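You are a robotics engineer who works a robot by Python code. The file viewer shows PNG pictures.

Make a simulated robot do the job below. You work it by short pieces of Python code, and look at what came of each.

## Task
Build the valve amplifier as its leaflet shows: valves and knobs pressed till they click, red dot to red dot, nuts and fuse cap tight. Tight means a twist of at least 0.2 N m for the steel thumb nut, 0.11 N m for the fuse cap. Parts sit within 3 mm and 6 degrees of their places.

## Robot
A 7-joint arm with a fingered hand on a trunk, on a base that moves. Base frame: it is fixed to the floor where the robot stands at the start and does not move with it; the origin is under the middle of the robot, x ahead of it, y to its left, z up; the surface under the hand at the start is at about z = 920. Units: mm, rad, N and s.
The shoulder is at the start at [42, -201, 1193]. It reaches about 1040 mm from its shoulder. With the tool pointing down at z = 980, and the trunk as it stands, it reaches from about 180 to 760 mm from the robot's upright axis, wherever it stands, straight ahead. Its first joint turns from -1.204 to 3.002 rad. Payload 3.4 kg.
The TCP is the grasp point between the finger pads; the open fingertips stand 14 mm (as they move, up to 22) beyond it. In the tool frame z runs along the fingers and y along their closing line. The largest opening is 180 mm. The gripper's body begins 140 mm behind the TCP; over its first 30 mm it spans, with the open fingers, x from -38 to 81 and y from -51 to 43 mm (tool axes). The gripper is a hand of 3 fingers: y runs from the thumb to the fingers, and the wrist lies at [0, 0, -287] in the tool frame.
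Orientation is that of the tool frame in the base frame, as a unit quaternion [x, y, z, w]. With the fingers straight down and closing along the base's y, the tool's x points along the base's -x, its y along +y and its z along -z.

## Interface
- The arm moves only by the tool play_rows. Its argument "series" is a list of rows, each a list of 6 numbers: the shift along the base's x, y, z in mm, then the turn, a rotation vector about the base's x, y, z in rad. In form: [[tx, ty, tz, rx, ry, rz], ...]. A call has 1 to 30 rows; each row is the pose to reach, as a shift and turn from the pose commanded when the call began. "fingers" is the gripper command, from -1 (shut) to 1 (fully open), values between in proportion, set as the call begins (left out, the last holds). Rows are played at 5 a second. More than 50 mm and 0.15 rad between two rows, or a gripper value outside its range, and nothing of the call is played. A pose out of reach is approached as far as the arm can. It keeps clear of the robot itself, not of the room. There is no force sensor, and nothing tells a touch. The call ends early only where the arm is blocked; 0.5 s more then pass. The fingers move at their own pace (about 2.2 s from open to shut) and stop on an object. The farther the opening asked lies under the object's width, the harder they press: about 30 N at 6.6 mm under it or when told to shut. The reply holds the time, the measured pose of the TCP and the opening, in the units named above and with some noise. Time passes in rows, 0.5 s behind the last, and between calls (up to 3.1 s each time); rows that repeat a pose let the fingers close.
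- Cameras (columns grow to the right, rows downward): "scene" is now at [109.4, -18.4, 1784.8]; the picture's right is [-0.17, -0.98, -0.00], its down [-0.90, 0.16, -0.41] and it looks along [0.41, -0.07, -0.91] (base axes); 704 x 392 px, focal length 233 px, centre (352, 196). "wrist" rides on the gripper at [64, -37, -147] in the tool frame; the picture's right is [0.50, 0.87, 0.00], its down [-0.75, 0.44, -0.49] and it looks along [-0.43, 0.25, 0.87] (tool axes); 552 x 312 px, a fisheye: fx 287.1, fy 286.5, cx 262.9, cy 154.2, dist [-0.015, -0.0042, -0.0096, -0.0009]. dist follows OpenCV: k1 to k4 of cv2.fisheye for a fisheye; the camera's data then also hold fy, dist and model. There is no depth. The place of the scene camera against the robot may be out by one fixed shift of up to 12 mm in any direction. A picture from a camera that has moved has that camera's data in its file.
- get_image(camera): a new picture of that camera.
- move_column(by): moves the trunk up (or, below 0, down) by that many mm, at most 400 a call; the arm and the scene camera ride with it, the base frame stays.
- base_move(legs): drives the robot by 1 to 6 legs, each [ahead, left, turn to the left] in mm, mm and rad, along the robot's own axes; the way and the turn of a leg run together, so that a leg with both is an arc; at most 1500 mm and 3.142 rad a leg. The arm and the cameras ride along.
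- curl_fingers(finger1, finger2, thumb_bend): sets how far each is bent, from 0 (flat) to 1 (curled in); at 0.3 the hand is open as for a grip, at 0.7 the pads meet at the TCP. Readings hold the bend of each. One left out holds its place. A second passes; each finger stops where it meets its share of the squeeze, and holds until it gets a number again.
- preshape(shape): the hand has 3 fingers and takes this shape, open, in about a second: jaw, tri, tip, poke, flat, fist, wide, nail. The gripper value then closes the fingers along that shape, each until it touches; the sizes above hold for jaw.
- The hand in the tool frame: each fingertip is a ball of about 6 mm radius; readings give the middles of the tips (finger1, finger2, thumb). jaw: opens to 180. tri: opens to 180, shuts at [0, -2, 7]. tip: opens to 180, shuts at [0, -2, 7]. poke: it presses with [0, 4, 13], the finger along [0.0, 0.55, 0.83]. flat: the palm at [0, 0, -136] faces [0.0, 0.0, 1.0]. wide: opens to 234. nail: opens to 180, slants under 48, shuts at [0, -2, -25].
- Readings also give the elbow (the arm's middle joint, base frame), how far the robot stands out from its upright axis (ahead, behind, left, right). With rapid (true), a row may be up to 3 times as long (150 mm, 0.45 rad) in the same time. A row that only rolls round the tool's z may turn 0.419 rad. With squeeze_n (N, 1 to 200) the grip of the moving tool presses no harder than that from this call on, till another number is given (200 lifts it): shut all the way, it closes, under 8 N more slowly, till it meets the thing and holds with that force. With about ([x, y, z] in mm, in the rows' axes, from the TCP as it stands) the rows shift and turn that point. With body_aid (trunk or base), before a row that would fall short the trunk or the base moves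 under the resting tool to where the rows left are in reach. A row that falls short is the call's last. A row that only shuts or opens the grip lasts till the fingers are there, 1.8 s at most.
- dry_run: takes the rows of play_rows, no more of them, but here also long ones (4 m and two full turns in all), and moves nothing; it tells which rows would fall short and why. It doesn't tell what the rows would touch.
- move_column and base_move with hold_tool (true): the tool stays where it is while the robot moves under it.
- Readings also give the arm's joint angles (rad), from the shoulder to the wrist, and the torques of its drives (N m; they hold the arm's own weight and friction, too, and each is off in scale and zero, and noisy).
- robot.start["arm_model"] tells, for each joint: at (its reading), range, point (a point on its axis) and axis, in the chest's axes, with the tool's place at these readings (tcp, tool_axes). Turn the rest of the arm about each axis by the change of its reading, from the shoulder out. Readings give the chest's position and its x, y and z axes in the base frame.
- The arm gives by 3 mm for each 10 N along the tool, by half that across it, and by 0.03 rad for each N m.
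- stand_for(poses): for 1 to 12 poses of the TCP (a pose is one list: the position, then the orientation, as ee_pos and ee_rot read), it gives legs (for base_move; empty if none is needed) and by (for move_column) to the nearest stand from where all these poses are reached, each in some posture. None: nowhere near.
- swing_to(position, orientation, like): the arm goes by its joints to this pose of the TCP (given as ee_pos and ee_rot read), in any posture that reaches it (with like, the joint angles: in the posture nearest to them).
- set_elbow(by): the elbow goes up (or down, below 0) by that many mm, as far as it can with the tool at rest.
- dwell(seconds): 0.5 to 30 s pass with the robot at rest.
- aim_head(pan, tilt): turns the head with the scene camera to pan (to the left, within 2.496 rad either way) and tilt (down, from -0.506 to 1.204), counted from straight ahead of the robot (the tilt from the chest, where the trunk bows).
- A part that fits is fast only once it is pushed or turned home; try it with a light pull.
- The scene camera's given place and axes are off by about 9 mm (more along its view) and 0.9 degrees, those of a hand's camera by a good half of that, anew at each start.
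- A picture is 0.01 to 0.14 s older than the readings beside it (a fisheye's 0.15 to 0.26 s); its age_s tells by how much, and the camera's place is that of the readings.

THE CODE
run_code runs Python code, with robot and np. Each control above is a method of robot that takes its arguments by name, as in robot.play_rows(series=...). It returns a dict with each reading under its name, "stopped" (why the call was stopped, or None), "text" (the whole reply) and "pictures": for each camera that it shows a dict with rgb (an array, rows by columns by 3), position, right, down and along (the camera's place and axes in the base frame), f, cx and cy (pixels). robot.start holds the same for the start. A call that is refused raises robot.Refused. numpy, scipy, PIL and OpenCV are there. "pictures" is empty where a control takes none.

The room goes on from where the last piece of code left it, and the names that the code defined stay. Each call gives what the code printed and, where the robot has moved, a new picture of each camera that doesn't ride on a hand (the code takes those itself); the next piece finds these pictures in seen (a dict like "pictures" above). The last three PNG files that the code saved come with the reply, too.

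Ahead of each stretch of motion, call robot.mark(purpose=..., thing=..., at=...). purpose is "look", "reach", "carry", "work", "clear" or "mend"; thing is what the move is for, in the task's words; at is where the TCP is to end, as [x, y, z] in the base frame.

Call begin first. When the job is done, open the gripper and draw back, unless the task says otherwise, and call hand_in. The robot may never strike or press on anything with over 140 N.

Request:
begin()

```text
The code runs in /workdir/runs/start0.
t: 0.0
ee_pos: [475.6, -80.6, 1180.6]
ee_rot: [0.0, 1.0, 0.001, -0.001]
width: 180.0
shape: jaw
bend: [0.3, 0.3, 0.3]
fingertips: [[83.1, 47.9, 6.8], [-83.2, 48.2, 6.6], [0.2, -96.2, 5.9]]
joint angles: [1.97, 0.555, -1.293, 1.566, -1.271, 2.011, 2.688]
joint torques: [26.87, -1.26, 5.7, -2.76, 0.44, 0.06, 0.15]
elbow: [363.6, -377.7, 1309.1]
trunk travel left (down, up): [-300.0, 242.0]
robot x, y, heading: [-0.4, 0.6, 0.002]
stands out: [588.0, 256.0, 238.0, 463.0]
chest position: [26.4, -4.0, 1193.3]
chest axes: [[0.9971, 0.0003, -0.0755], [0.0, 1.0, 0.0035], [0.0755, -0.0035, 0.9971]]
head pan, tilt: [-0.175, 1.141]
at 0 s; pictures: scene
```

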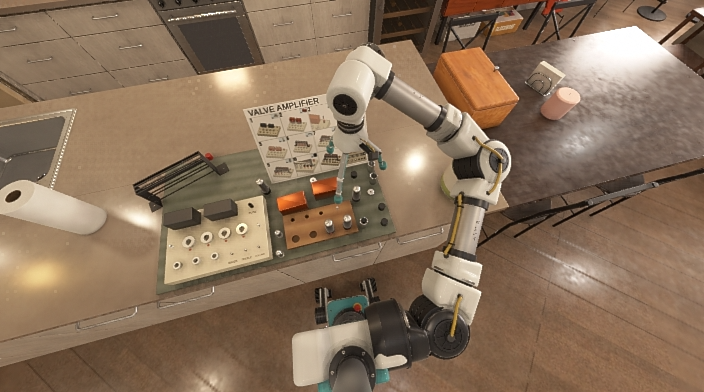

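```python
from PIL import Image
import cv2
print(robot.start.keys())
print(robot.start['arm_model'])
s=robot.get_image(camera='scene'); w=robot.get_image(camera='wrist')
print(s.keys()); print(s['text']); print(w['text'])
def save(p,name,scale=2,box=None):
    im=Image.fromarray(p['rgb'] if isinstance(p,dict) else p)
    if box: im=im.crop(box)
    im=im.resize((int(im.width*scale),int(im.height*scale)),Image.LANCZOS); im.save(name)
S0=s['pictures']['scene'];W0=w['pictures']['wrist']
print({k:v for k,v in W0.items() if k!='rgb'})
print({k:v for k,v in S0.items() if k!='rgb'})
save(S0,'s0.png',5,(120,80,420,310)); save(W0,'w0.png',3)
```

```text
dict_keys(['stopped', 'text', 't', 'ee_pos', 'ee_rot', 'width', 'shape', 'bend', 'fingertips', 'joint angles', 'joint torques', 'elbow', 'trunk travel left (down, up)', 'robot x, y, heading', 'stands out', 'chest position', 'chest axes', 'head pan, tilt', 'pictures', 'arm_model'])
{'at': [1.971, 0.55519, -1.29277, 1.56521, -1.26973, 2.01044, 2.68781], 'range': [[-1.15192, 2.96706], [-0.40143, 2.56563], [-2.56563, 2.56563], [0.03491, 2.51327], [-2.86234, 2.86234], [-2.00713, 2.00713], [-3.00197, 3.00197]], 'point': [[15.8, -121.9, 0.8], [15.8, -196.8, 1.1], [106.0, -257.6, 39.8], [328.0, -373.0, 144.6], [394.2, -297.3, 206.5], [422.5, -71.2, 310.5], [426.7, -71.5, 255.7]], 'axis': [[-0.0003, -1.0, 0.0035], [0.3928, -0.0033, -0.9196], [0.7814, -0.5262, 0.3356], [-0.5108, -0.2302, 0.8283], [0.3629, 0.8157, 0.4505], [-0.8957, 0.4386, -0.0725], [0.0778, -0.0058, -0.9969]], 'slides': [False, False, False, False, False, False, False], 'tcp': [444.8, -72.9, 24.2], 'tool_axes': [[-0.997, 0.0003, -0.0778], [0.0007, 1.0, -0.0058], [0.0778, -0.0058, -0.9969]]}
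dict_keys(['stopped', 'text', 'taken', 'pictures'])
taken
taken
{'position': array([ 410.1, -117.8, 1328.1]), 'right': array([-4.989e-01,  8.667e-01,  8.000e-04]), 'down': array([0.7549, 0.434 , 0.4917]), 'along': array([ 0.4258,  0.246 , -0.8707]), 'f': 287.1, 'cx': 262.9, 'cy': 154.2, 'fy': 286.5, 'dist': array([-0.015 , -0.0042, -0.0096, -0.0009]), 'model': 'fisheye', 'age_s': 0.226}
{'position': array([ 109.4,  -18.4, 1784.8]), 'right': array([-0.1737, -0.9848, -0.0028]), 'down': array([-0.8971,  0.1594, -0.4121]), 'along': array([ 0.4062, -0.0691, -0.9111]), 'f': 232.8, 'cx': 352.0, 'cy': 196.0, 'age_s': 0.045}
at 0 s; pictures: s0.png, w0.png
```

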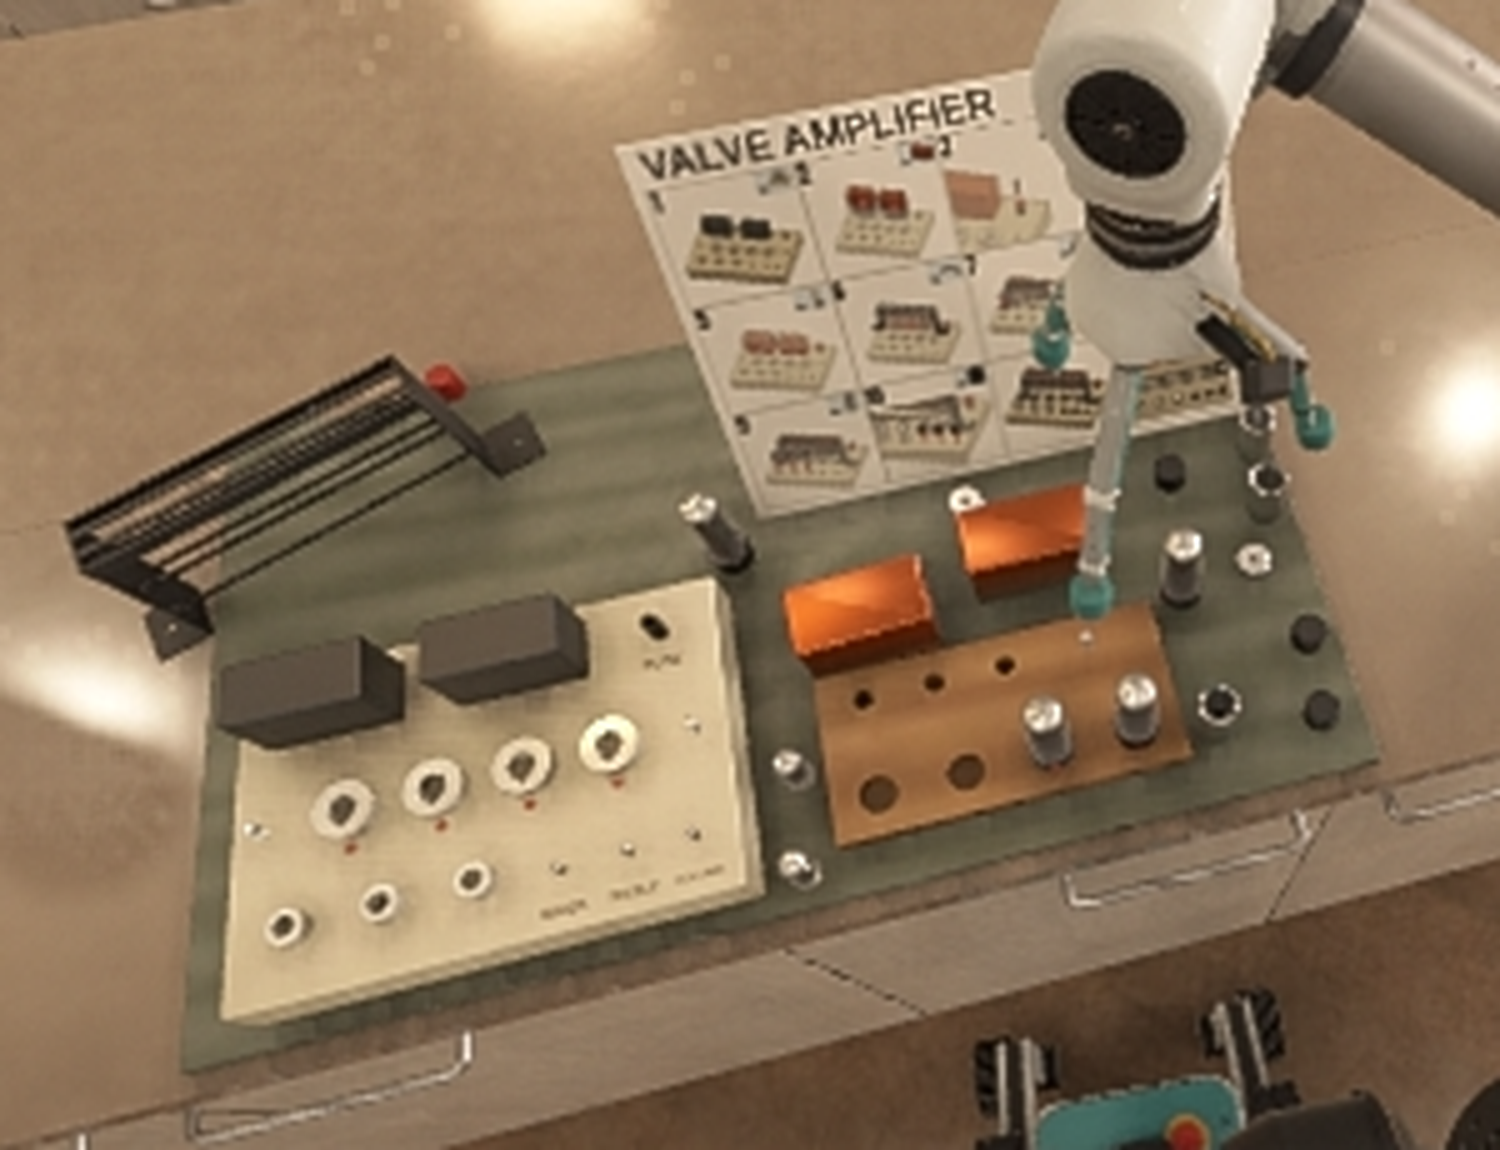

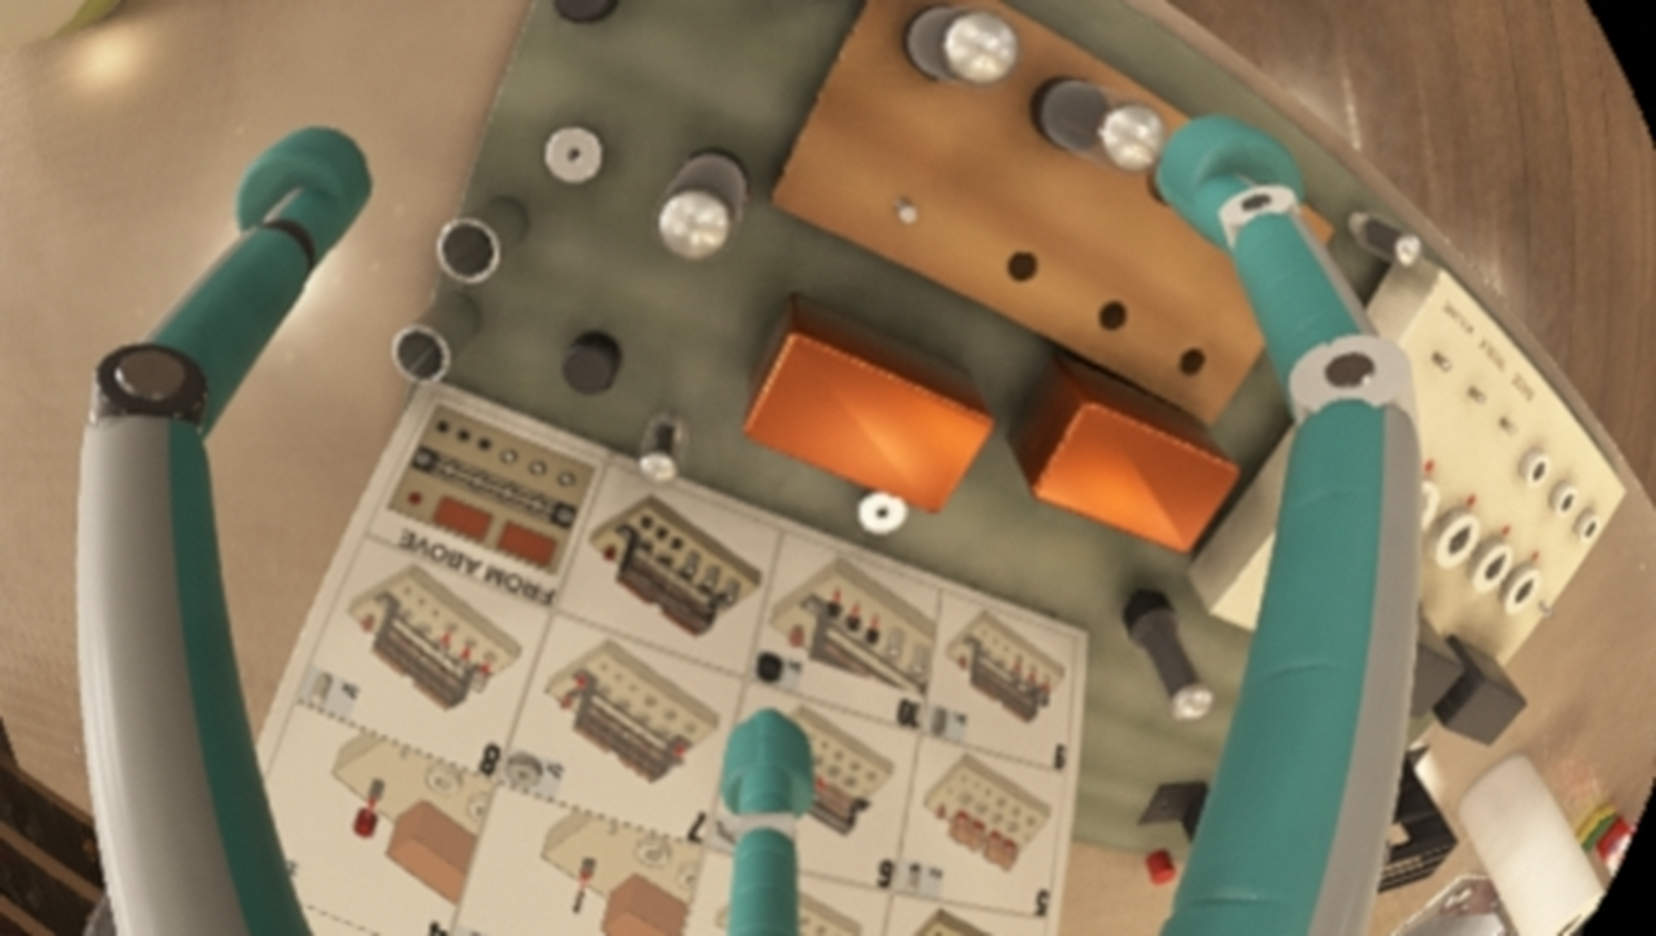

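```python
from scipy.spatial.transform import Rotation as Rot
def proj(p,P):
    P=np.asarray(P,float); d=P-np.array(p['position'])
    x=d@np.array(p['right']); y=d@np.array(p['down']); z=d@np.array(p['along'])
    if p.get('model')=='fisheye':
        r=np.hypot(x,y); th=np.arctan2(r,z); k=p['dist']
        td=th*(1+k[0]*th**2+k[1]*th**4+k[2]*th**6+k[3]*th**8)
        s=td/np.maximum(r,1e-9)
        return np.stack([p['cx']+p['f']*x*s,p['cy']+p['fy']*y*s],-1)
    return np.stack([p['cx']+p['f']*x/z,p['cy']+p['f']*y/z],-1)
def ray(p,u,v):
    if p.get('model')=='fisheye':
        a=(u-p['cx'])/p['f']; b=(v-p['cy'])/p['fy']; td=np.hypot(a,b); k=p['dist']; th=td
        for i in range(30):
            th=td/(1+k[0]*th**2+k[1]*th**4+k[2]*th**6+k[3]*th**8)
        s=np.sin(th)/max(td,1e-9); d=np.array([a*s,b*s,np.cos(th)])
    else:
        d=np.array([(u-p['cx'])/p['f'],(v-p['cy'])/p['f'],1]); d/=np.linalg.norm(d)
    D=d[0]*np.array(p['right'])+d[1]*np.array(p['down'])+d[2]*np.array(p['along'])
    return D/np.linalg.norm(D)
def hit(p,u,v,z):
    D=ray(p,u,v); o=np.array(p['position']); return o+D*(z-o[2])/D[2]
def tri(obs):
    A=np.zeros((3,3));b=np.zeros(3)
    for p,u,v in obs:
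        D=ray(p,u,v);M=np.eye(3)-np.outer(D,D);A+=M;b+=M@np.array(p['position'])
    X=np.linalg.solve(A,b)
    return X,[np.round(proj(p,X)-[u,v],1).tolist() for p,u,v in obs]
def avg(cam,n=8):
    ps=[robot.get_image(camera=cam)['pictures'][cam] for i in range(n)]
    p=dict(ps[-1]); p['rgb']=np.mean([q['rgb'].astype(float) for q in ps],0).round().astype(np.uint8)
    for k in ['position','right','down','along']:
        p[k]=np.mean([q[k] for q in ps],0)
    return p
def ortho(p,z,x0,x1,y0,y1,res=0.5,name=None,grid=50):
    # image up=+x, left=+y
    xs=np.arange(x1,x0,-res); ys=np.arange(y1,y0,-res)
    X,Y=np.meshgrid(xs,ys,indexing='ij')
    uv=proj(p,np.stack([X,Y,np.full_like(X,z)],-1)).astype(np.float32)
    im=cv2.remap(p['rgb'],uv[...,0],uv[...,1],cv2.INTER_CUBIC)
    im=np.ascontiguousarray(im)
    if grid:
        for x in np.arange(np.ceil(x0/grid)*grid,x1,grid):
            r=int(round((x1-x)/res)); cv2.line(im,(0,r),(12,r),(0,255,255),1); cv2.putText(im,str(int(x)),(14,r+4),0,0.4,(0,255,255),1)
            for y in np.arange(np.ceil(y0/grid)*grid,y1,grid):
                c=int(round((y1-y)/res)); cv2.drawMarker(im,(c,r),(0,255,255),0,5,1)
        for y in np.arange(np.ceil(y0/grid)*grid,y1,grid):
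            c=int(round((y1-y)/res)); cv2.line(im,(c,0),(c,12),(0,255,255),1); cv2.putText(im,str(int(y)),(c-10,24),0,0.4,(0,255,255),1)
    if name: Image.fromarray(im).save(name)
    return im
S0=avg('scene',12);W0=avg('wrist',12)
ortho(S0,920,250,900,-300,650,0.6,'so.png');
ortho(W0,920,300,900,-350,400,0.5,'wo.png');
```

```text
at 0 s; pictures: so.png, wo.png
```

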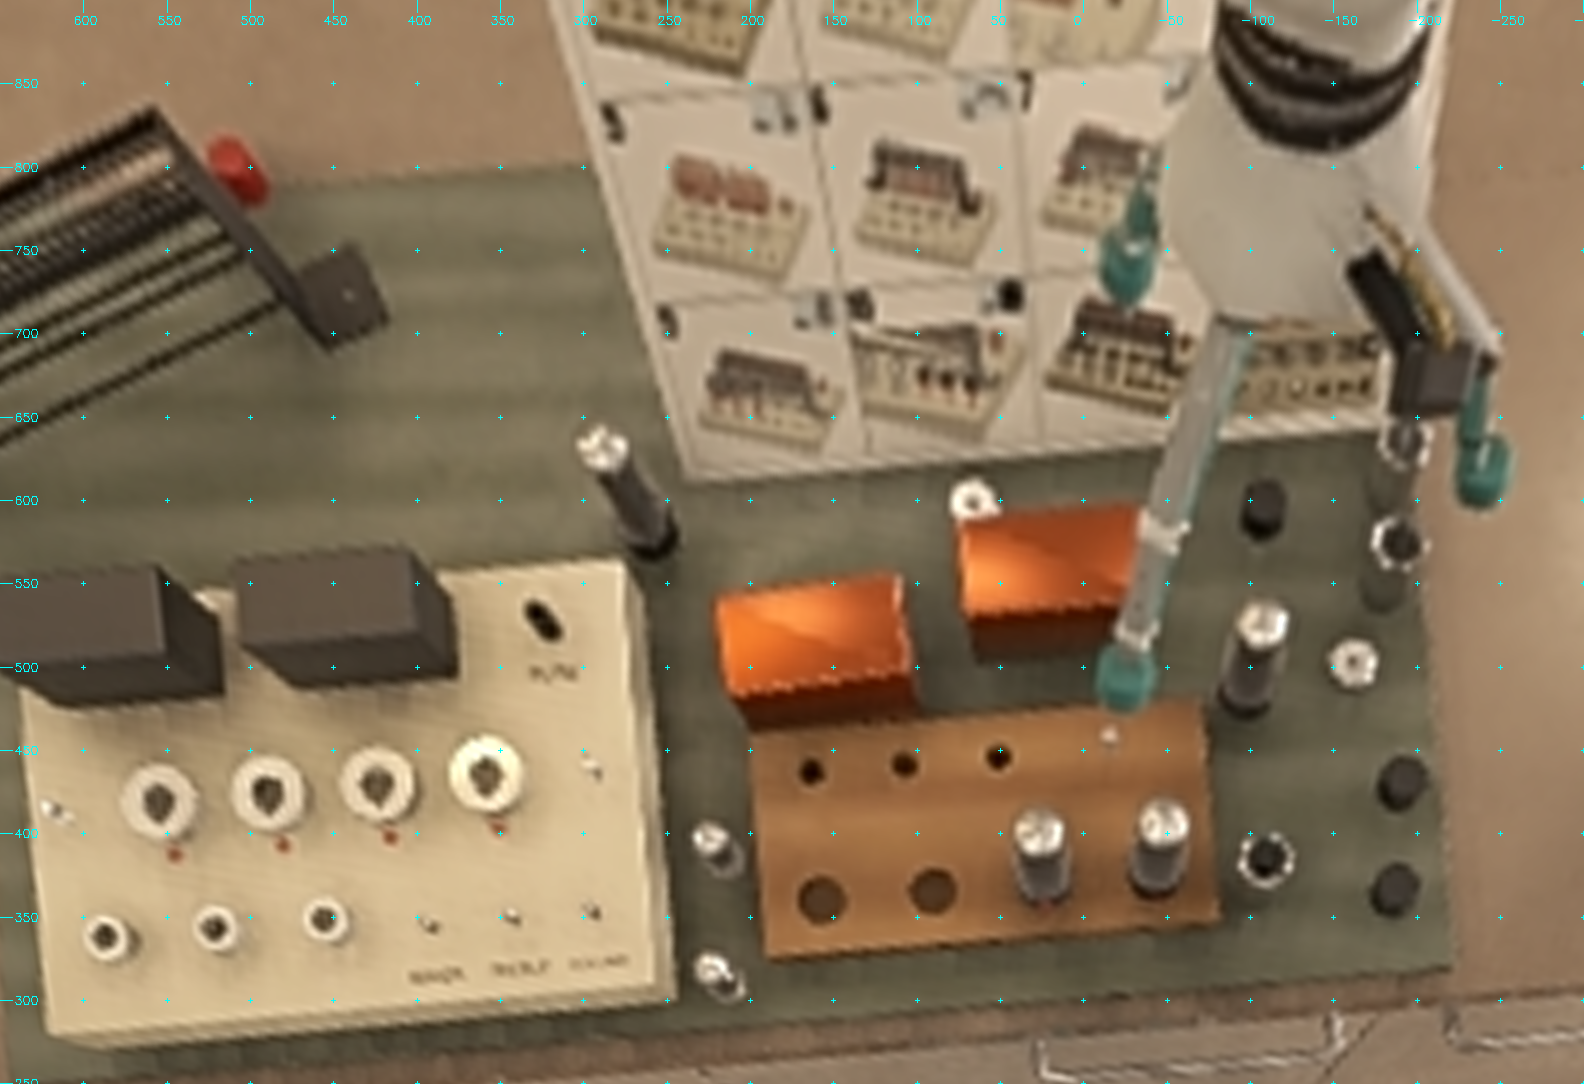

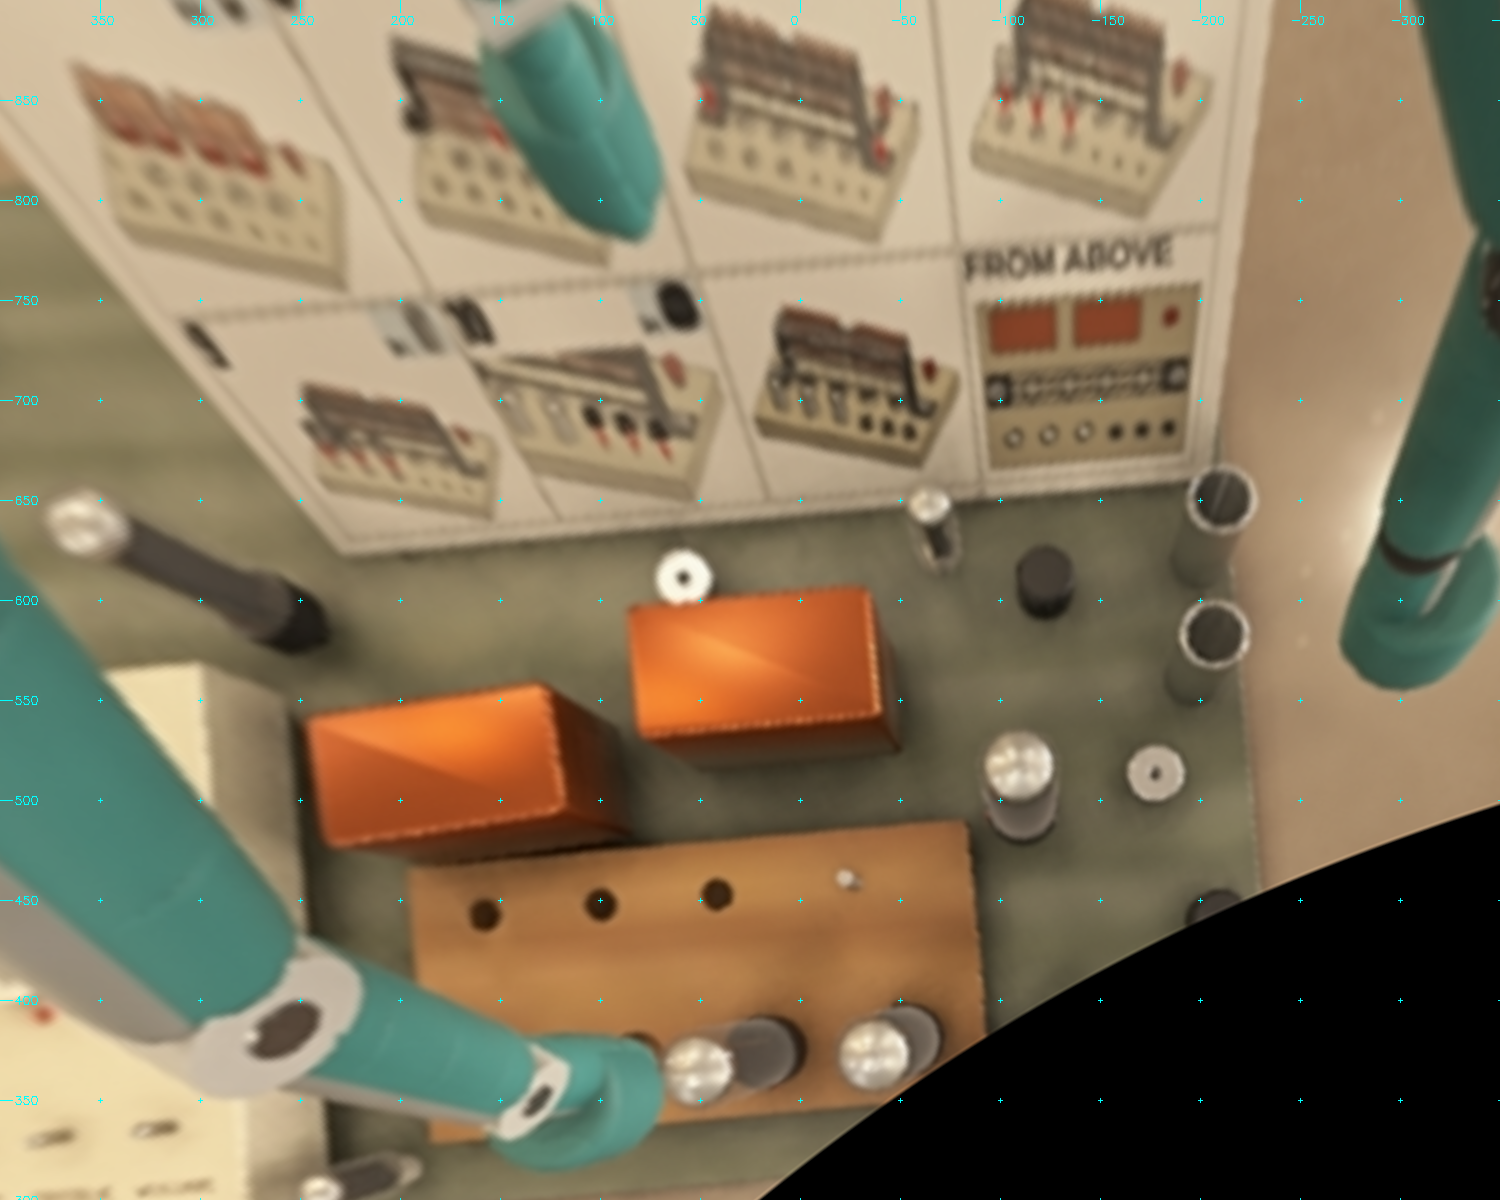

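```python
import time
# leaflet corners
def sc(u,v): return (120+(u+0.5)/5-0.5,80+(v+0.5)/5-0.5)
def wc(u,v): return ((u+0.5)/3-0.5,(v+0.5)/3-0.5)
print(tri([(S0,*sc(760,518)),(W0,*wc(1087,632))]))
for nm,a,b in [('nut1',(966,500),(882,513)),('nut2',(1254,560),(573,154)),('v4top',(1184,545),(694,222)),('v3top',(698,508),(1192,701)),('vA',(1137,692),(981,46)),('vB',(1043,715),(1133,135)),('sh',(1267,480),(468,250)),('knob',(1169,470),(591,364)),('fuse',(1087,636),(907,212)),('hole',(1005,665),(1022,266)),('hole',(934,682),(1113,315)),('hole',(863,699),(1192,360)),('cov1 far right',(920,556),(1038,495)),('cov2 farleft',(955,513),(938,513)),('chassis',(714,577),(1211,611)),('fcap',(443,378),(1160,866))]:
    X,e=tri([(S0,*sc(*a)),(W0,*wc(*b))]); print(nm,X.round(1),e)
save(S0,'a.png',10,(235,85,375,190)); save(W0,'b.png',5,(70,120,380,312))
```

```text
(array([628.64947647, 244.31356983, 899.26155731]), [[-0.3, -0.9], [0.7, -1.9]])
nut1 [620.5  69.4 891. ] [[-0.4, -1.1], [0.7, -2.6]]
nut2 [ 530.2 -179.9  855.6] [[1.6, -0.2], [3.7, 2.1]]
v4top [ 511.3 -107.6  944.8] [[0.7, 0.3], [1.1, 1.8]]
v3top [588.  261.3 998.6] [[-0.3, -1.1], [0.9, -2.2]]
vA [379.8 -48.3 990.6] [[0.7, 0.3], [1.3, 2.0]]
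vB [373.5  21.5 994.7] [[0.4, 0.2], [0.4, 1.2]]
sh [ 594.1 -204.4  886.6] [[2.0, -1.0], [5.6, 1.0]]
knob [ 686.1 -124.2  762.7] [[-0.0, -0.0], [-0.0, -0.1]]
fuse [463.5 -18.1 905.1] [[0.4, 0.3], [0.4, 1.2]]
hole [456.   52.5 892.9] [[0.1, 0.1], [0.1, 0.3]]
hole [449.  110.2 900.4] [[-0.0, -0.0], [0.0, -0.0]]
hole [442.5 166.3 906.5] [[-0.1, -0.0], [0.0, -0.2]]
cov1 far right [537.5 104.1 960.1] [[-0.5, -1.1], [0.6, -3.0]]
cov2 farleft [581.9  74.9 939.8] [[-0.4, -1.0], [0.7, -2.7]]
chassis [551.4 266.8 950.8] [[-0.3, -0.9], [0.6, -1.9]]
fcap [810.3 513.3 915.2] [[-0.1, -0.8], [0.6, -1.0]]
at 0 s; pictures: a.png, b.png
```

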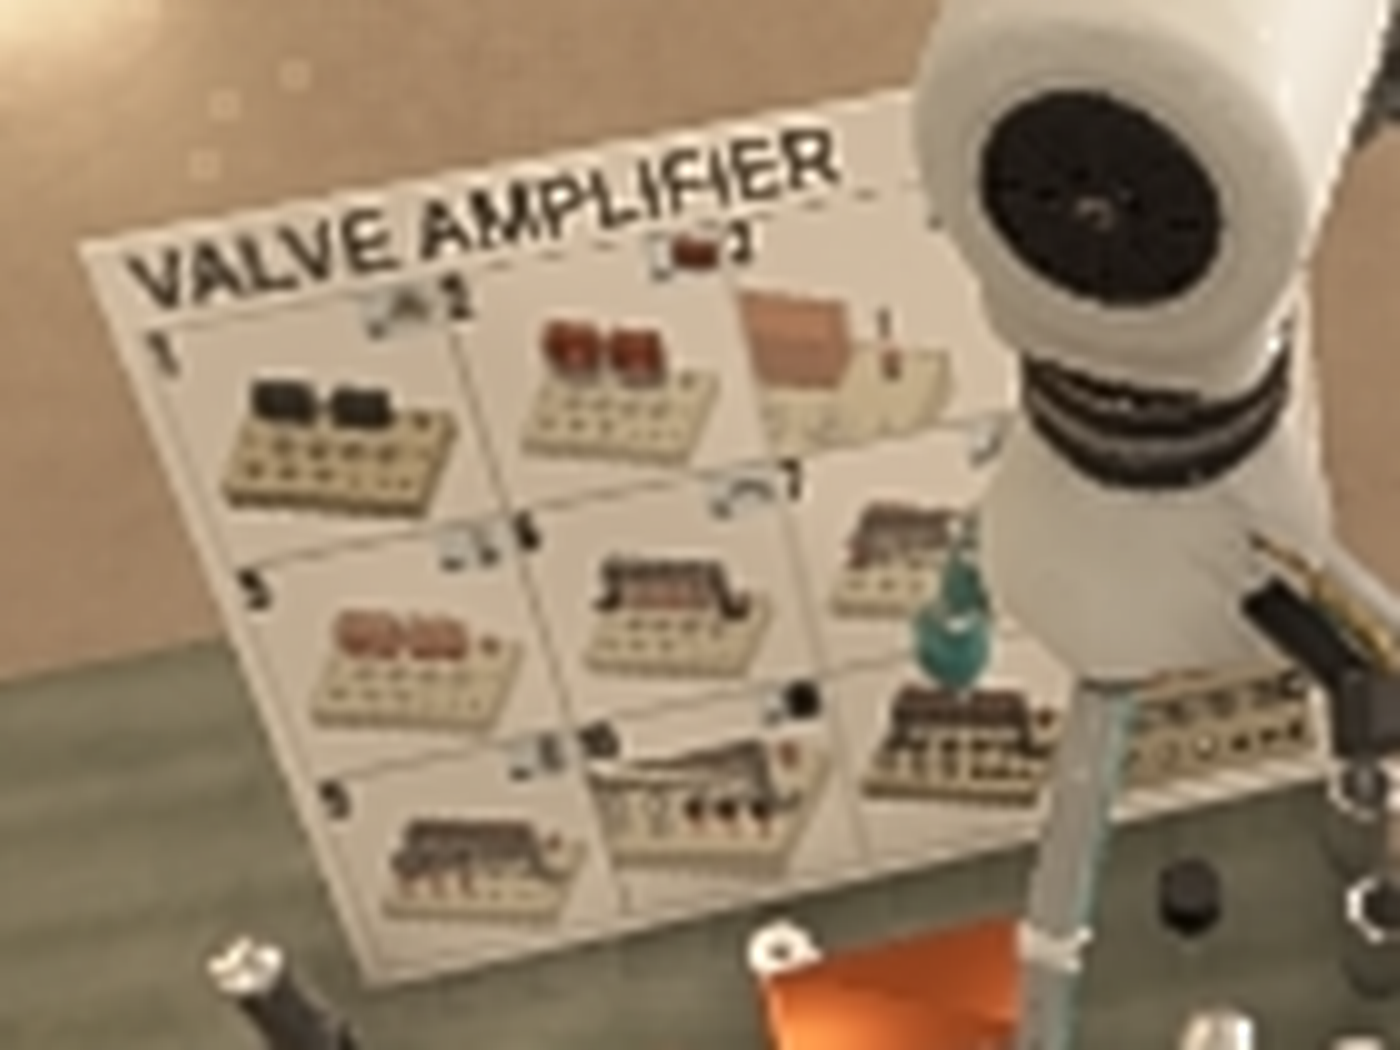

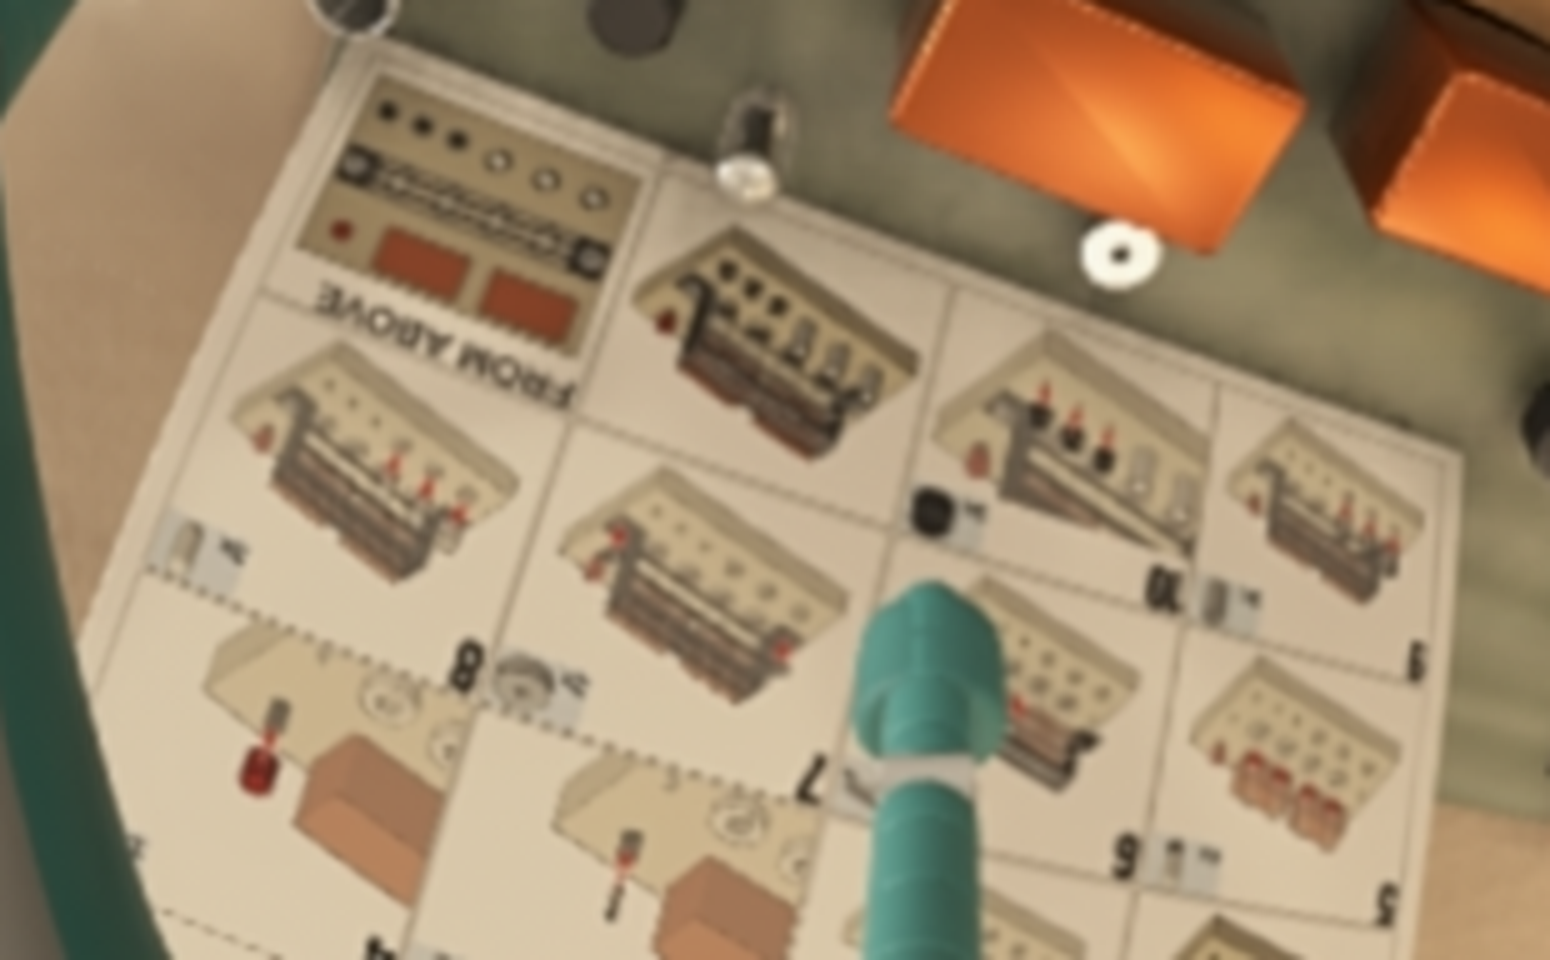

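```python
save(S0,'a.png',6,(200,230,460,392))
def Rtool(yaw):  # yaw deg, ccw from above, from start orientation
    return Rot.from_euler('z',yaw,degrees=True)*Rot.from_quat([0,1,0,0])
def pose(p,yaw): return list(map(float,p))+Rtool(yaw).as_quat().tolist()
for nm,pp in dict(cov=[[490,140,960],[540,20,960],[490,400,1020],[480,520,1020]],cap=[[790,500,930]],cage=[[680,560,1010]],all=[[790,500,930],[680,560,1010],[615,-185,950],[365,-187,930],[320,550,1000]],nocap=[[615,-185,950],[365,-187,930],[320,550,1000],[400,580,1100]]).items():
    r=robot.stand_for(poses=[pose(p,4) for p in pp]); print(nm,r['text'])
for z in (0,100,200): print(z,hit(S0,320,288,z).round(),hit(S0,370,279,z).round())
print(hit(S0,157,303,920),hit(S0,440,227,920))
```

```text
cov legs: [[0.0, 300.0, 0.0]]
by: 0.0
cap legs: [[0.0, 300.0, 0.0], [0.0, 0.0, 1.571]]
by: 0.0
cage legs: [[0.0, 225.0, 0.0], [0.0, 0.0, 1.571]]
by: 0.0
all legs: [[0.0, 225.0, 0.0], [0.0, 0.0, 1.571]]
by: 0.0
nocap legs: [[0.0, 300.0, 0.0], [0.0, 0.0, 0.262]]
by: 0.0
0 [235. 196.   0.] [ 232. -168.    0.]
100 [228. 184. 100.] [ 226. -159.  100.]
200 [221. 172. 200.] [ 219. -151.  200.]
[219.15266675 634.48161833 920.        ] [ 307.10846284 -394.11878195  920.        ]
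at 0 s; pictures: scene, a.png
```

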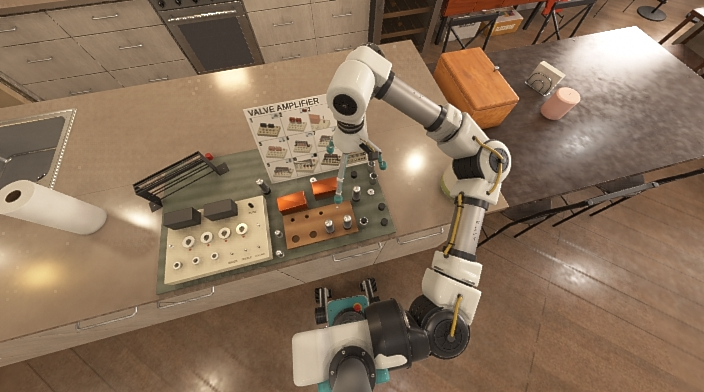

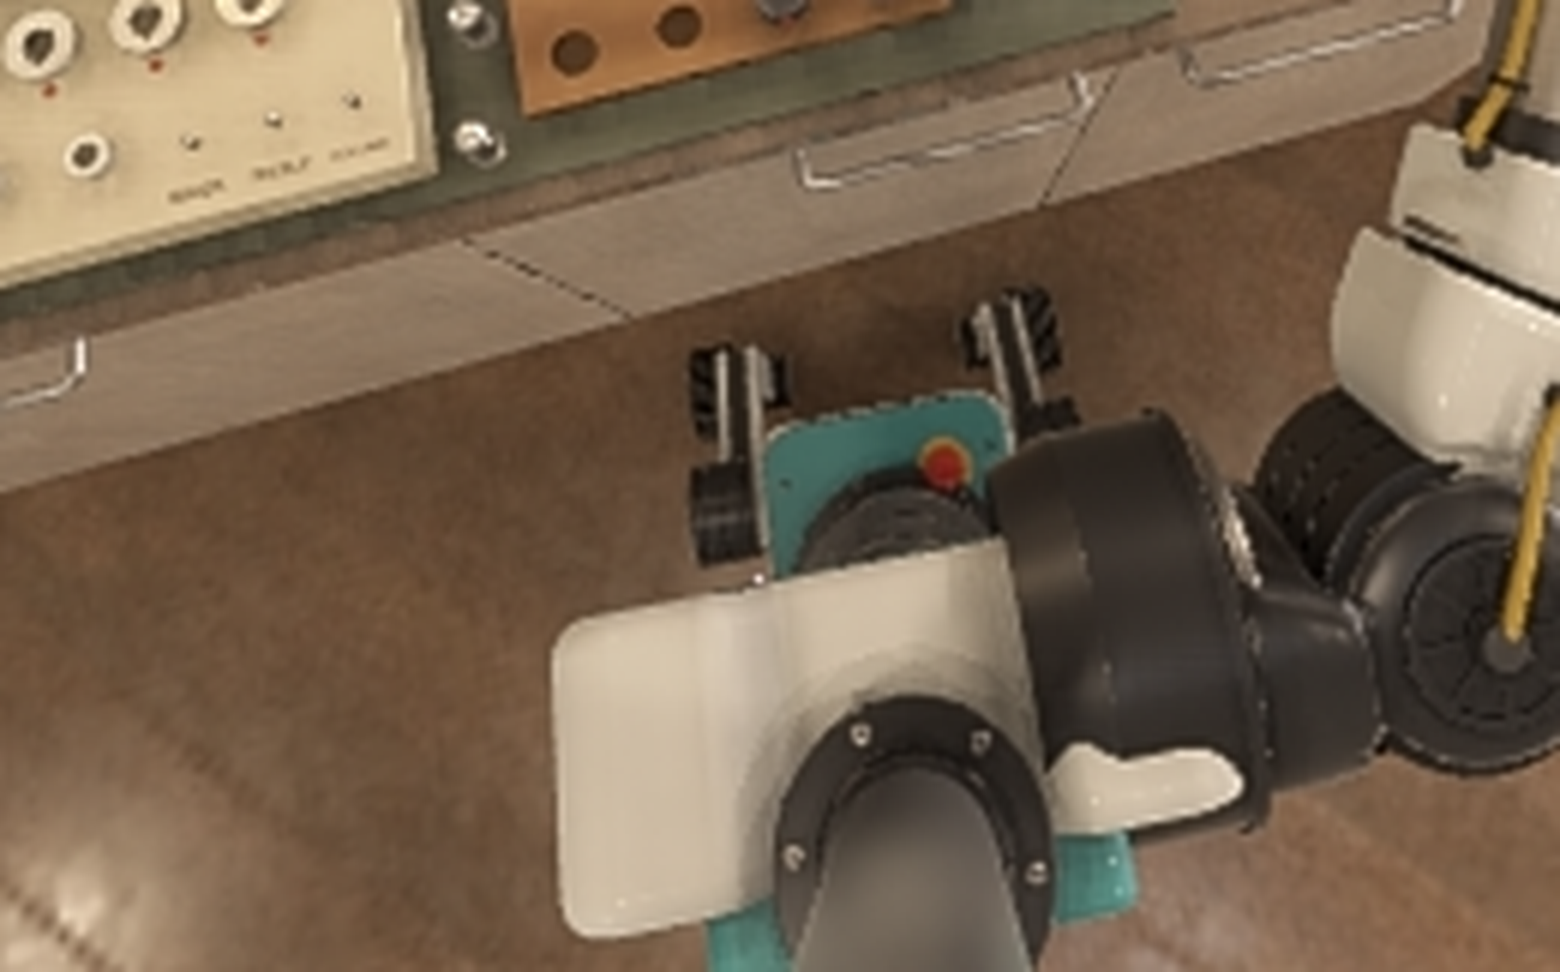

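```python
from scipy.optimize import least_squares
AM=robot.start['arm_model']; q0=np.array(AM['at']); QR=np.array(AM['range']); JP=np.array(AM['point']); JA=np.array(AM['axis']); JA/=np.linalg.norm(JA,axis=1)[:,None]
T0=np.array(AM['tcp']); TA=np.array(AM['tool_axes']).T
def fk(q):
    R=np.eye(3);t=np.zeros(3);pts=[]
    for i in range(7):
        pts.append(R@JP[i]+t)
        Ri=Rot.from_rotvec(JA[i]*(q[i]-q0[i])).as_matrix()
        t=t+R@(JP[i]-Ri@JP[i]); R=R@Ri
    return R@T0+t,R@TA,np.array(pts)
CA0=np.array(robot.start['chest axes']).T; CP0=np.array(robot.start['chest position'])
def chest(st):
    bx,by,h,dz=st; Rz=Rot.from_euler('z',h,degrees=True).as_matrix()
    return Rz@CP0+[bx,by,dz],Rz@CA0
mid=QR.mean(1);half=(QR[:,1]-QR[:,0])/2
def ik(p,Rm,cp,ca,qi=None,w=1.0):
    pl=ca.T@(np.array(p)-cp);Rl=ca.T@Rm
    def f(q):
        P,R,_=fk(q)
        return np.r_[(P-pl),300*Rot.from_matrix(R@Rl.T).as_rotvec(),w*((q-mid)/half)**3]
    qi=np.clip(q0 if qi is None else qi,QR[:,0]+.01,QR[:,1]-.01)
    r=least_squares(f,qi,bounds=(QR[:,0],QR[:,1]),max_nfev=60)
    return r.x,np.linalg.norm(r.fun[:6])
for z in (0,100): print(hit(S0,305,283,z).round(),hit(S0,373.5,264,z).round(),hit(S0,200,312,z).round())
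tg={'knobN':(365,-187,935),'shF':(615,-185,965),'cap':(795,505,930),'cage':(680,580,1010),'sv':(310,540,1000),'kn':(330,280,980),'svh':(310,210,1100),'bv':(395,510,1150)}
for st in [(0,300,0,0),(-20,400,4.5,0),(-20,400,4.5,100),(-20,450,4.5,50),(-40,300,30,50),(-40,250,45,50),(-40,250,60,50)]:
    cp,ca=chest(st);print(st)
    for k,p in tg.items():
        q,e=ik(p,Rtool(35).as_matrix(),cp,ca); print('  ',k,q.round(2),round(e,1))
```

```text
[287. 299.   0.] [ 331. -215.    0.] [ 226. 1028.    0.]
[277. 281. 100.] [ 319. -204.  100.] [219. 969. 100.]
(0, 300, 0, 0)
   knobN [ 0.71  1.8  -0.72  1.89 -1.42  1.45  1.13] 0.0
   shF [ 1.84  1.04 -1.73  1.04 -1.49  1.63  0.95] 0.0
   cap [ 1.7  -0.38 -2.57  0.08 -0.54  1.37  1.38] 81.0
   cage [ 1.83 -0.4  -1.77  0.29 -1.25  1.54  1.65] 51.5
   sv [ 2.17 -0.18 -1.8   1.59 -1.03  1.27  2.59] 0.0
   kn [ 2.09  0.53 -1.82  2.17 -1.26  1.35  2.51] 0.0
   svh [ 2.3   0.77 -1.71  2.19 -1.01  1.57  2.34] 0.0
   bv [ 2.32 -0.07 -1.77  1.32 -0.85  1.54  2.27] 0.0
(-20, 400, 4.5, 0)
   knobN [ 0.93  1.88 -1.01  1.62 -1.38  1.43  0.83] 0.0
   shF [ 1.81  1.09 -1.69  0.69 -1.54  1.65  0.64] 0.0
   cap [ 1.62 -0.2  -0.28  0.11 -2.86  1.53  1.27] 51.4
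   cage [ 1.83 -0.34 -2.57  0.09 -0.51  1.66  1.42] 6.0
   sv [ 2.19  0.15 -1.86  1.88 -1.09  1.25  2.6 ] 0.0
   kn [ 2.01  0.96 -1.76  2.27 -1.34  1.53  2.33] 0.0
   svh [ 2.26  1.16 -1.67  2.22 -1.08  1.79  2.15] 0.0
   bv [ 2.32  0.27 -1.8   1.58 -0.92  1.55  2.27] 0.0
(-20, 400, 4.5, 100)
   knobN [ 0.84  1.82 -1.16  1.61 -1.39  1.19  0.83] 0.0
   shF [ 1.57  1.09 -1.58  0.7  -1.54  1.5   0.64] 0.0
   cap [ 1.48 -0.19 -0.3   0.12 -2.86  1.41  1.27] 53.9
   cage [ 1.6  -0.34 -0.49  0.11 -2.66  1.62  1.43] 0.6
   sv [ 1.93  0.13 -1.86  1.89 -1.37  1.25  2.73] 0.0
   kn [ 1.72  0.96 -1.73  2.29 -1.61  1.47  2.37] 0.0
   svh [ 2.01  1.21 -1.67  2.34 -1.31  1.66  2.17] 0.0
   bv [ 2.17  0.27 -1.83  1.71 -1.08  1.42  2.36] 0.0
(-20, 450, 4.5, 50)
   knobN [ 0.93  1.84 -1.14  1.47 -1.37  1.33  0.69] 0.0
   shF [ 1.67  1.03 -1.6   0.43 -1.56  1.58  0.45] 0.0
   cap [ 1.64 -0.13 -2.57  0.07 -0.57  1.41  1.21] 39.6
   cage [ 1.75 -0.08 -1.7   0.46 -1.4   1.61  1.58] 0.0
   sv [ 2.07  0.27 -1.87  2.01 -1.26  1.25  2.67] 0.0
   kn [ 1.83  1.14 -1.7   2.32 -1.49  1.55  2.21] 0.0
   svh [ 2.08  1.35 -1.59  2.28 -1.22  1.81  2.01] 0.0
   bv [ 2.25  0.4  -1.81  1.75 -1.02  1.5   2.3 ] 0.0
(-40, 300, 30, 50)
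   knobN [ 1.05  2.4  -1.57  1.91 -1.26  1.05  0.91] 0.0
   shF [ 0.91  1.79 -1.05  1.18 -1.35  1.44  0.9 ] 0.0
   cap [ 1.55  0.15 -0.26  0.12 -2.86  1.53  1.36] 29.2
   cage [ 1.74  0.16 -1.68  0.39 -1.45  1.62  1.71] 0.0
   sv [ 2.06  0.36 -1.94  1.84 -1.24  1.27  2.84] 0.0
   kn [ 1.83  1.19 -1.69  2.39 -1.49  1.55  2.68] 0.0
   svh [ 2.1   1.39 -1.54  2.42 -1.15  1.81  2.58] 0.0
   bv [ 2.25  0.51 -1.9   1.65 -1.05  1.53  2.53] 0.0
(-40, 250, 45, 50)
   knobN [ 0.11  2.57 -1.93  2.29  0.5   0.34 -0.6 ] 0.0
   shF [ 1.01  2.14 -1.45  1.35 -1.14  1.25  0.91] 0.0
   cap [ 1.55  0.39 -0.38  0.11 -2.73  1.57  1.4 ] 10.5
   cage [ 1.77  0.49 -1.73  0.62 -1.42  1.6   1.87] 0.0
   sv [ 2.04  0.56 -1.95  1.86 -1.29  1.33  2.95] 0.0
   kn [ 1.72  1.37 -1.57  2.46 -1.5   1.61  2.84] 0.0
   svh [ 1.88  1.53 -1.25  2.5  -1.1   1.88  2.8 ] 0.0
   bv [ 2.26  0.7  -1.92  1.69 -1.11  1.59  2.65] 0.0
(-40, 250, 60, 50)
   knobN [ 0.07  2.43 -2.31  2.26  1.02  0.54 -1.11] 0.1
   shF [ 1.09  2.42 -1.77  1.32 -0.99  1.17  0.75] 0.0
   cap [ 1.61  0.93 -1.6   0.53 -1.53  1.52  1.61] 0.0
   cage [ 1.82  0.94 -1.74  0.95 -1.47  1.61  2.01] 0.0
   sv [ 2.35  0.78 -2.34  2.04 -1.22  1.18  3.  ] 0.0
   kn [ 2.85  1.94 -2.51  2.51 -1.53  2.01  2.79] 19.4
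   svh [ 1.78  1.95 -1.07  2.51 -1.02  1.97  2.68] 20.8
   bv [ 2.29  1.05 -1.88  1.85 -1.2   1.74  2.79] 0.0
at 0 s; pictures: none, as the robot has not moved
```

```python
cur=np.array([475.6,-80.6,1180.6])
for p in [(770,-200,930),(800,-200,930),(830,-200,930),(870,-200,930),(800,100,930),(300,-150,960),(300,0,960)]:
    d=np.array(p)-cur
    r=robot.dry_run(series=[list(d)+[0,0,0.6]]); print(p,r['text'])
```

```text
(770, -200, 930) every row is in reach
fingertips at the last pose, as now bent (base frame): [[673.0, -207.0, 925.0], [810.0, -113.0, 925.0], [823.0, -279.0, 925.0]]
(800, -200, 930) would fall short: row 1 (row 1: joint 4 at its end (1 is at the shoulder); short by 20.0 mm and 0.035 rad; the last pose is in reach with the trunk moved by -50.0 mm; with body_aid the robot looks for a place from which the rows are in reach)
fingertips at the last pose, as now bent (base frame): [[703.0, -207.0, 925.0], [840.0, -113.0, 925.0], [853.0, -279.0, 925.0]]
(830, -200, 930) would fall short: row 1 (row 1: joint 4 at its end (1 is at the shoulder); short by 58.0 mm and 0.07 rad; the last pose is in reach with the trunk moved by -150.0 mm; with body_aid the robot looks for a place from which the rows are in reach)
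fingertips at the last pose, as now bent (base frame): [[733.0, -207.0, 925.0], [870.0, -113.0, 925.0], [883.0, -279.0, 925.0]]
(870, -200, 930) would fall short: row 1 (row 1: joint 4 at its end (1 is at the shoulder); short by 108.0 mm and 0.14 rad; no clear posture reaches the last pose from here; it does with the base 100.0 mm ahead and 0.0 to the left and the trunk moved by -150.0; it does with the tool turned by [-0.105, -0.506, 0.0] rad about the base axes; with body_aid the robot looks for a place from which the rows are in reach)
fingertips at the last pose, as now bent (base frame): [[773.0, -207.0, 925.0], [910.0, -113.0, 925.0], [923.0, -279.0, 925.0]]
(800, 100, 930) would fall short: row 1 (row 1: joint 4 at its end (1 is at the shoulder); short by 89.0 mm and 0.122 rad; no clear posture reaches the last pose from here; it does with the base 100.0 mm ahead and 0.0 to the left and the trunk moved by -150.0; it does with the tool turned by [0.297, -0.436, 0.0] rad about the base axes; with body_aid the robot looks for a place from which the rows are in reach)
fingertips at the last pose, as now bent (base frame): [[703.0, 93.0, 925.0], [840.0, 187.0, 925.0], [853.0, 21.0, 925.0]]
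(300, -150, 960) every row is in reach
fingertips at the last pose, as now bent (base frame): [[203.0, -157.0, 955.0], [340.0, -63.0, 955.0], [353.0, -229.0, 955.0]]
(300, 0, 960) every row is in reach
fingertips at the last pose, as now bent (base frame): [[203.0, -7.0, 955.0], [340.0, 87.0, 955.0], [353.0, -79.0, 955.0]]
at 0 s; pictures: scene
```

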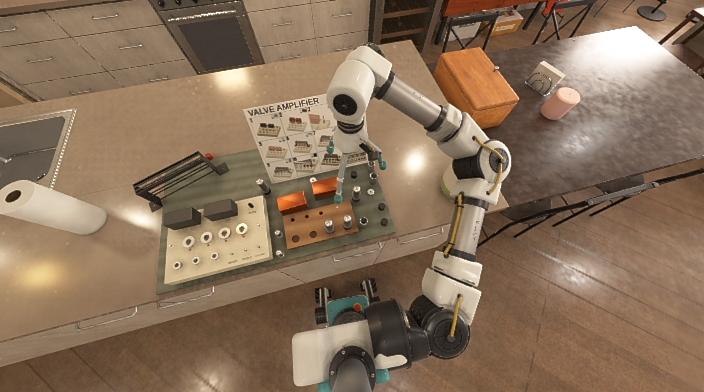

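```python
robot.mark(purpose='reach',thing='transformer cover',at=[468,407,1180])
r=robot.base_move(legs=[[5,450,0.075]])
print(r['text'])
W1=avg('wrist',10);S1=avg('scene',10)
save(W1,'w.png',3)
ortho(S1,920,230,900,-250,750,0.6,'so.png');
```

```text
t: 3.3
ee_pos: [468.5, 407.2, 1182.0]
ee_rot: [-0.036, 0.999, 0.001, -0.001]
width: 180.0
shape: jaw
bend: [0.3, 0.3, 0.3]
fingertips: [[83.1, 47.9, 6.8], [-83.2, 48.2, 6.6], [0.2, -96.2, 5.9]]
joint angles: [1.97, 0.555, -1.293, 1.566, -1.269, 2.011, 2.688]
joint torques: [26.5, -1.22, 5.72, -2.86, 0.44, 0.18, 0.13]
elbow: [379.0, 103.1, 1309.9]
trunk travel left (down, up): [-300.0, 242.0]
robot x, y, heading: [-10.6, 455.3, 0.073]
stands out: [588.0, 260.0, 253.0, 462.0]
chest position: [14.9, 452.4, 1194.5]
chest axes: [[0.9946, 0.0706, -0.0755], [-0.0706, 0.9975, 0.0033], [0.0755, 0.002, 0.9971]]
head pan, tilt: [-0.175, 1.141]
at 3 s; pictures: scene, w.png, so.png
```

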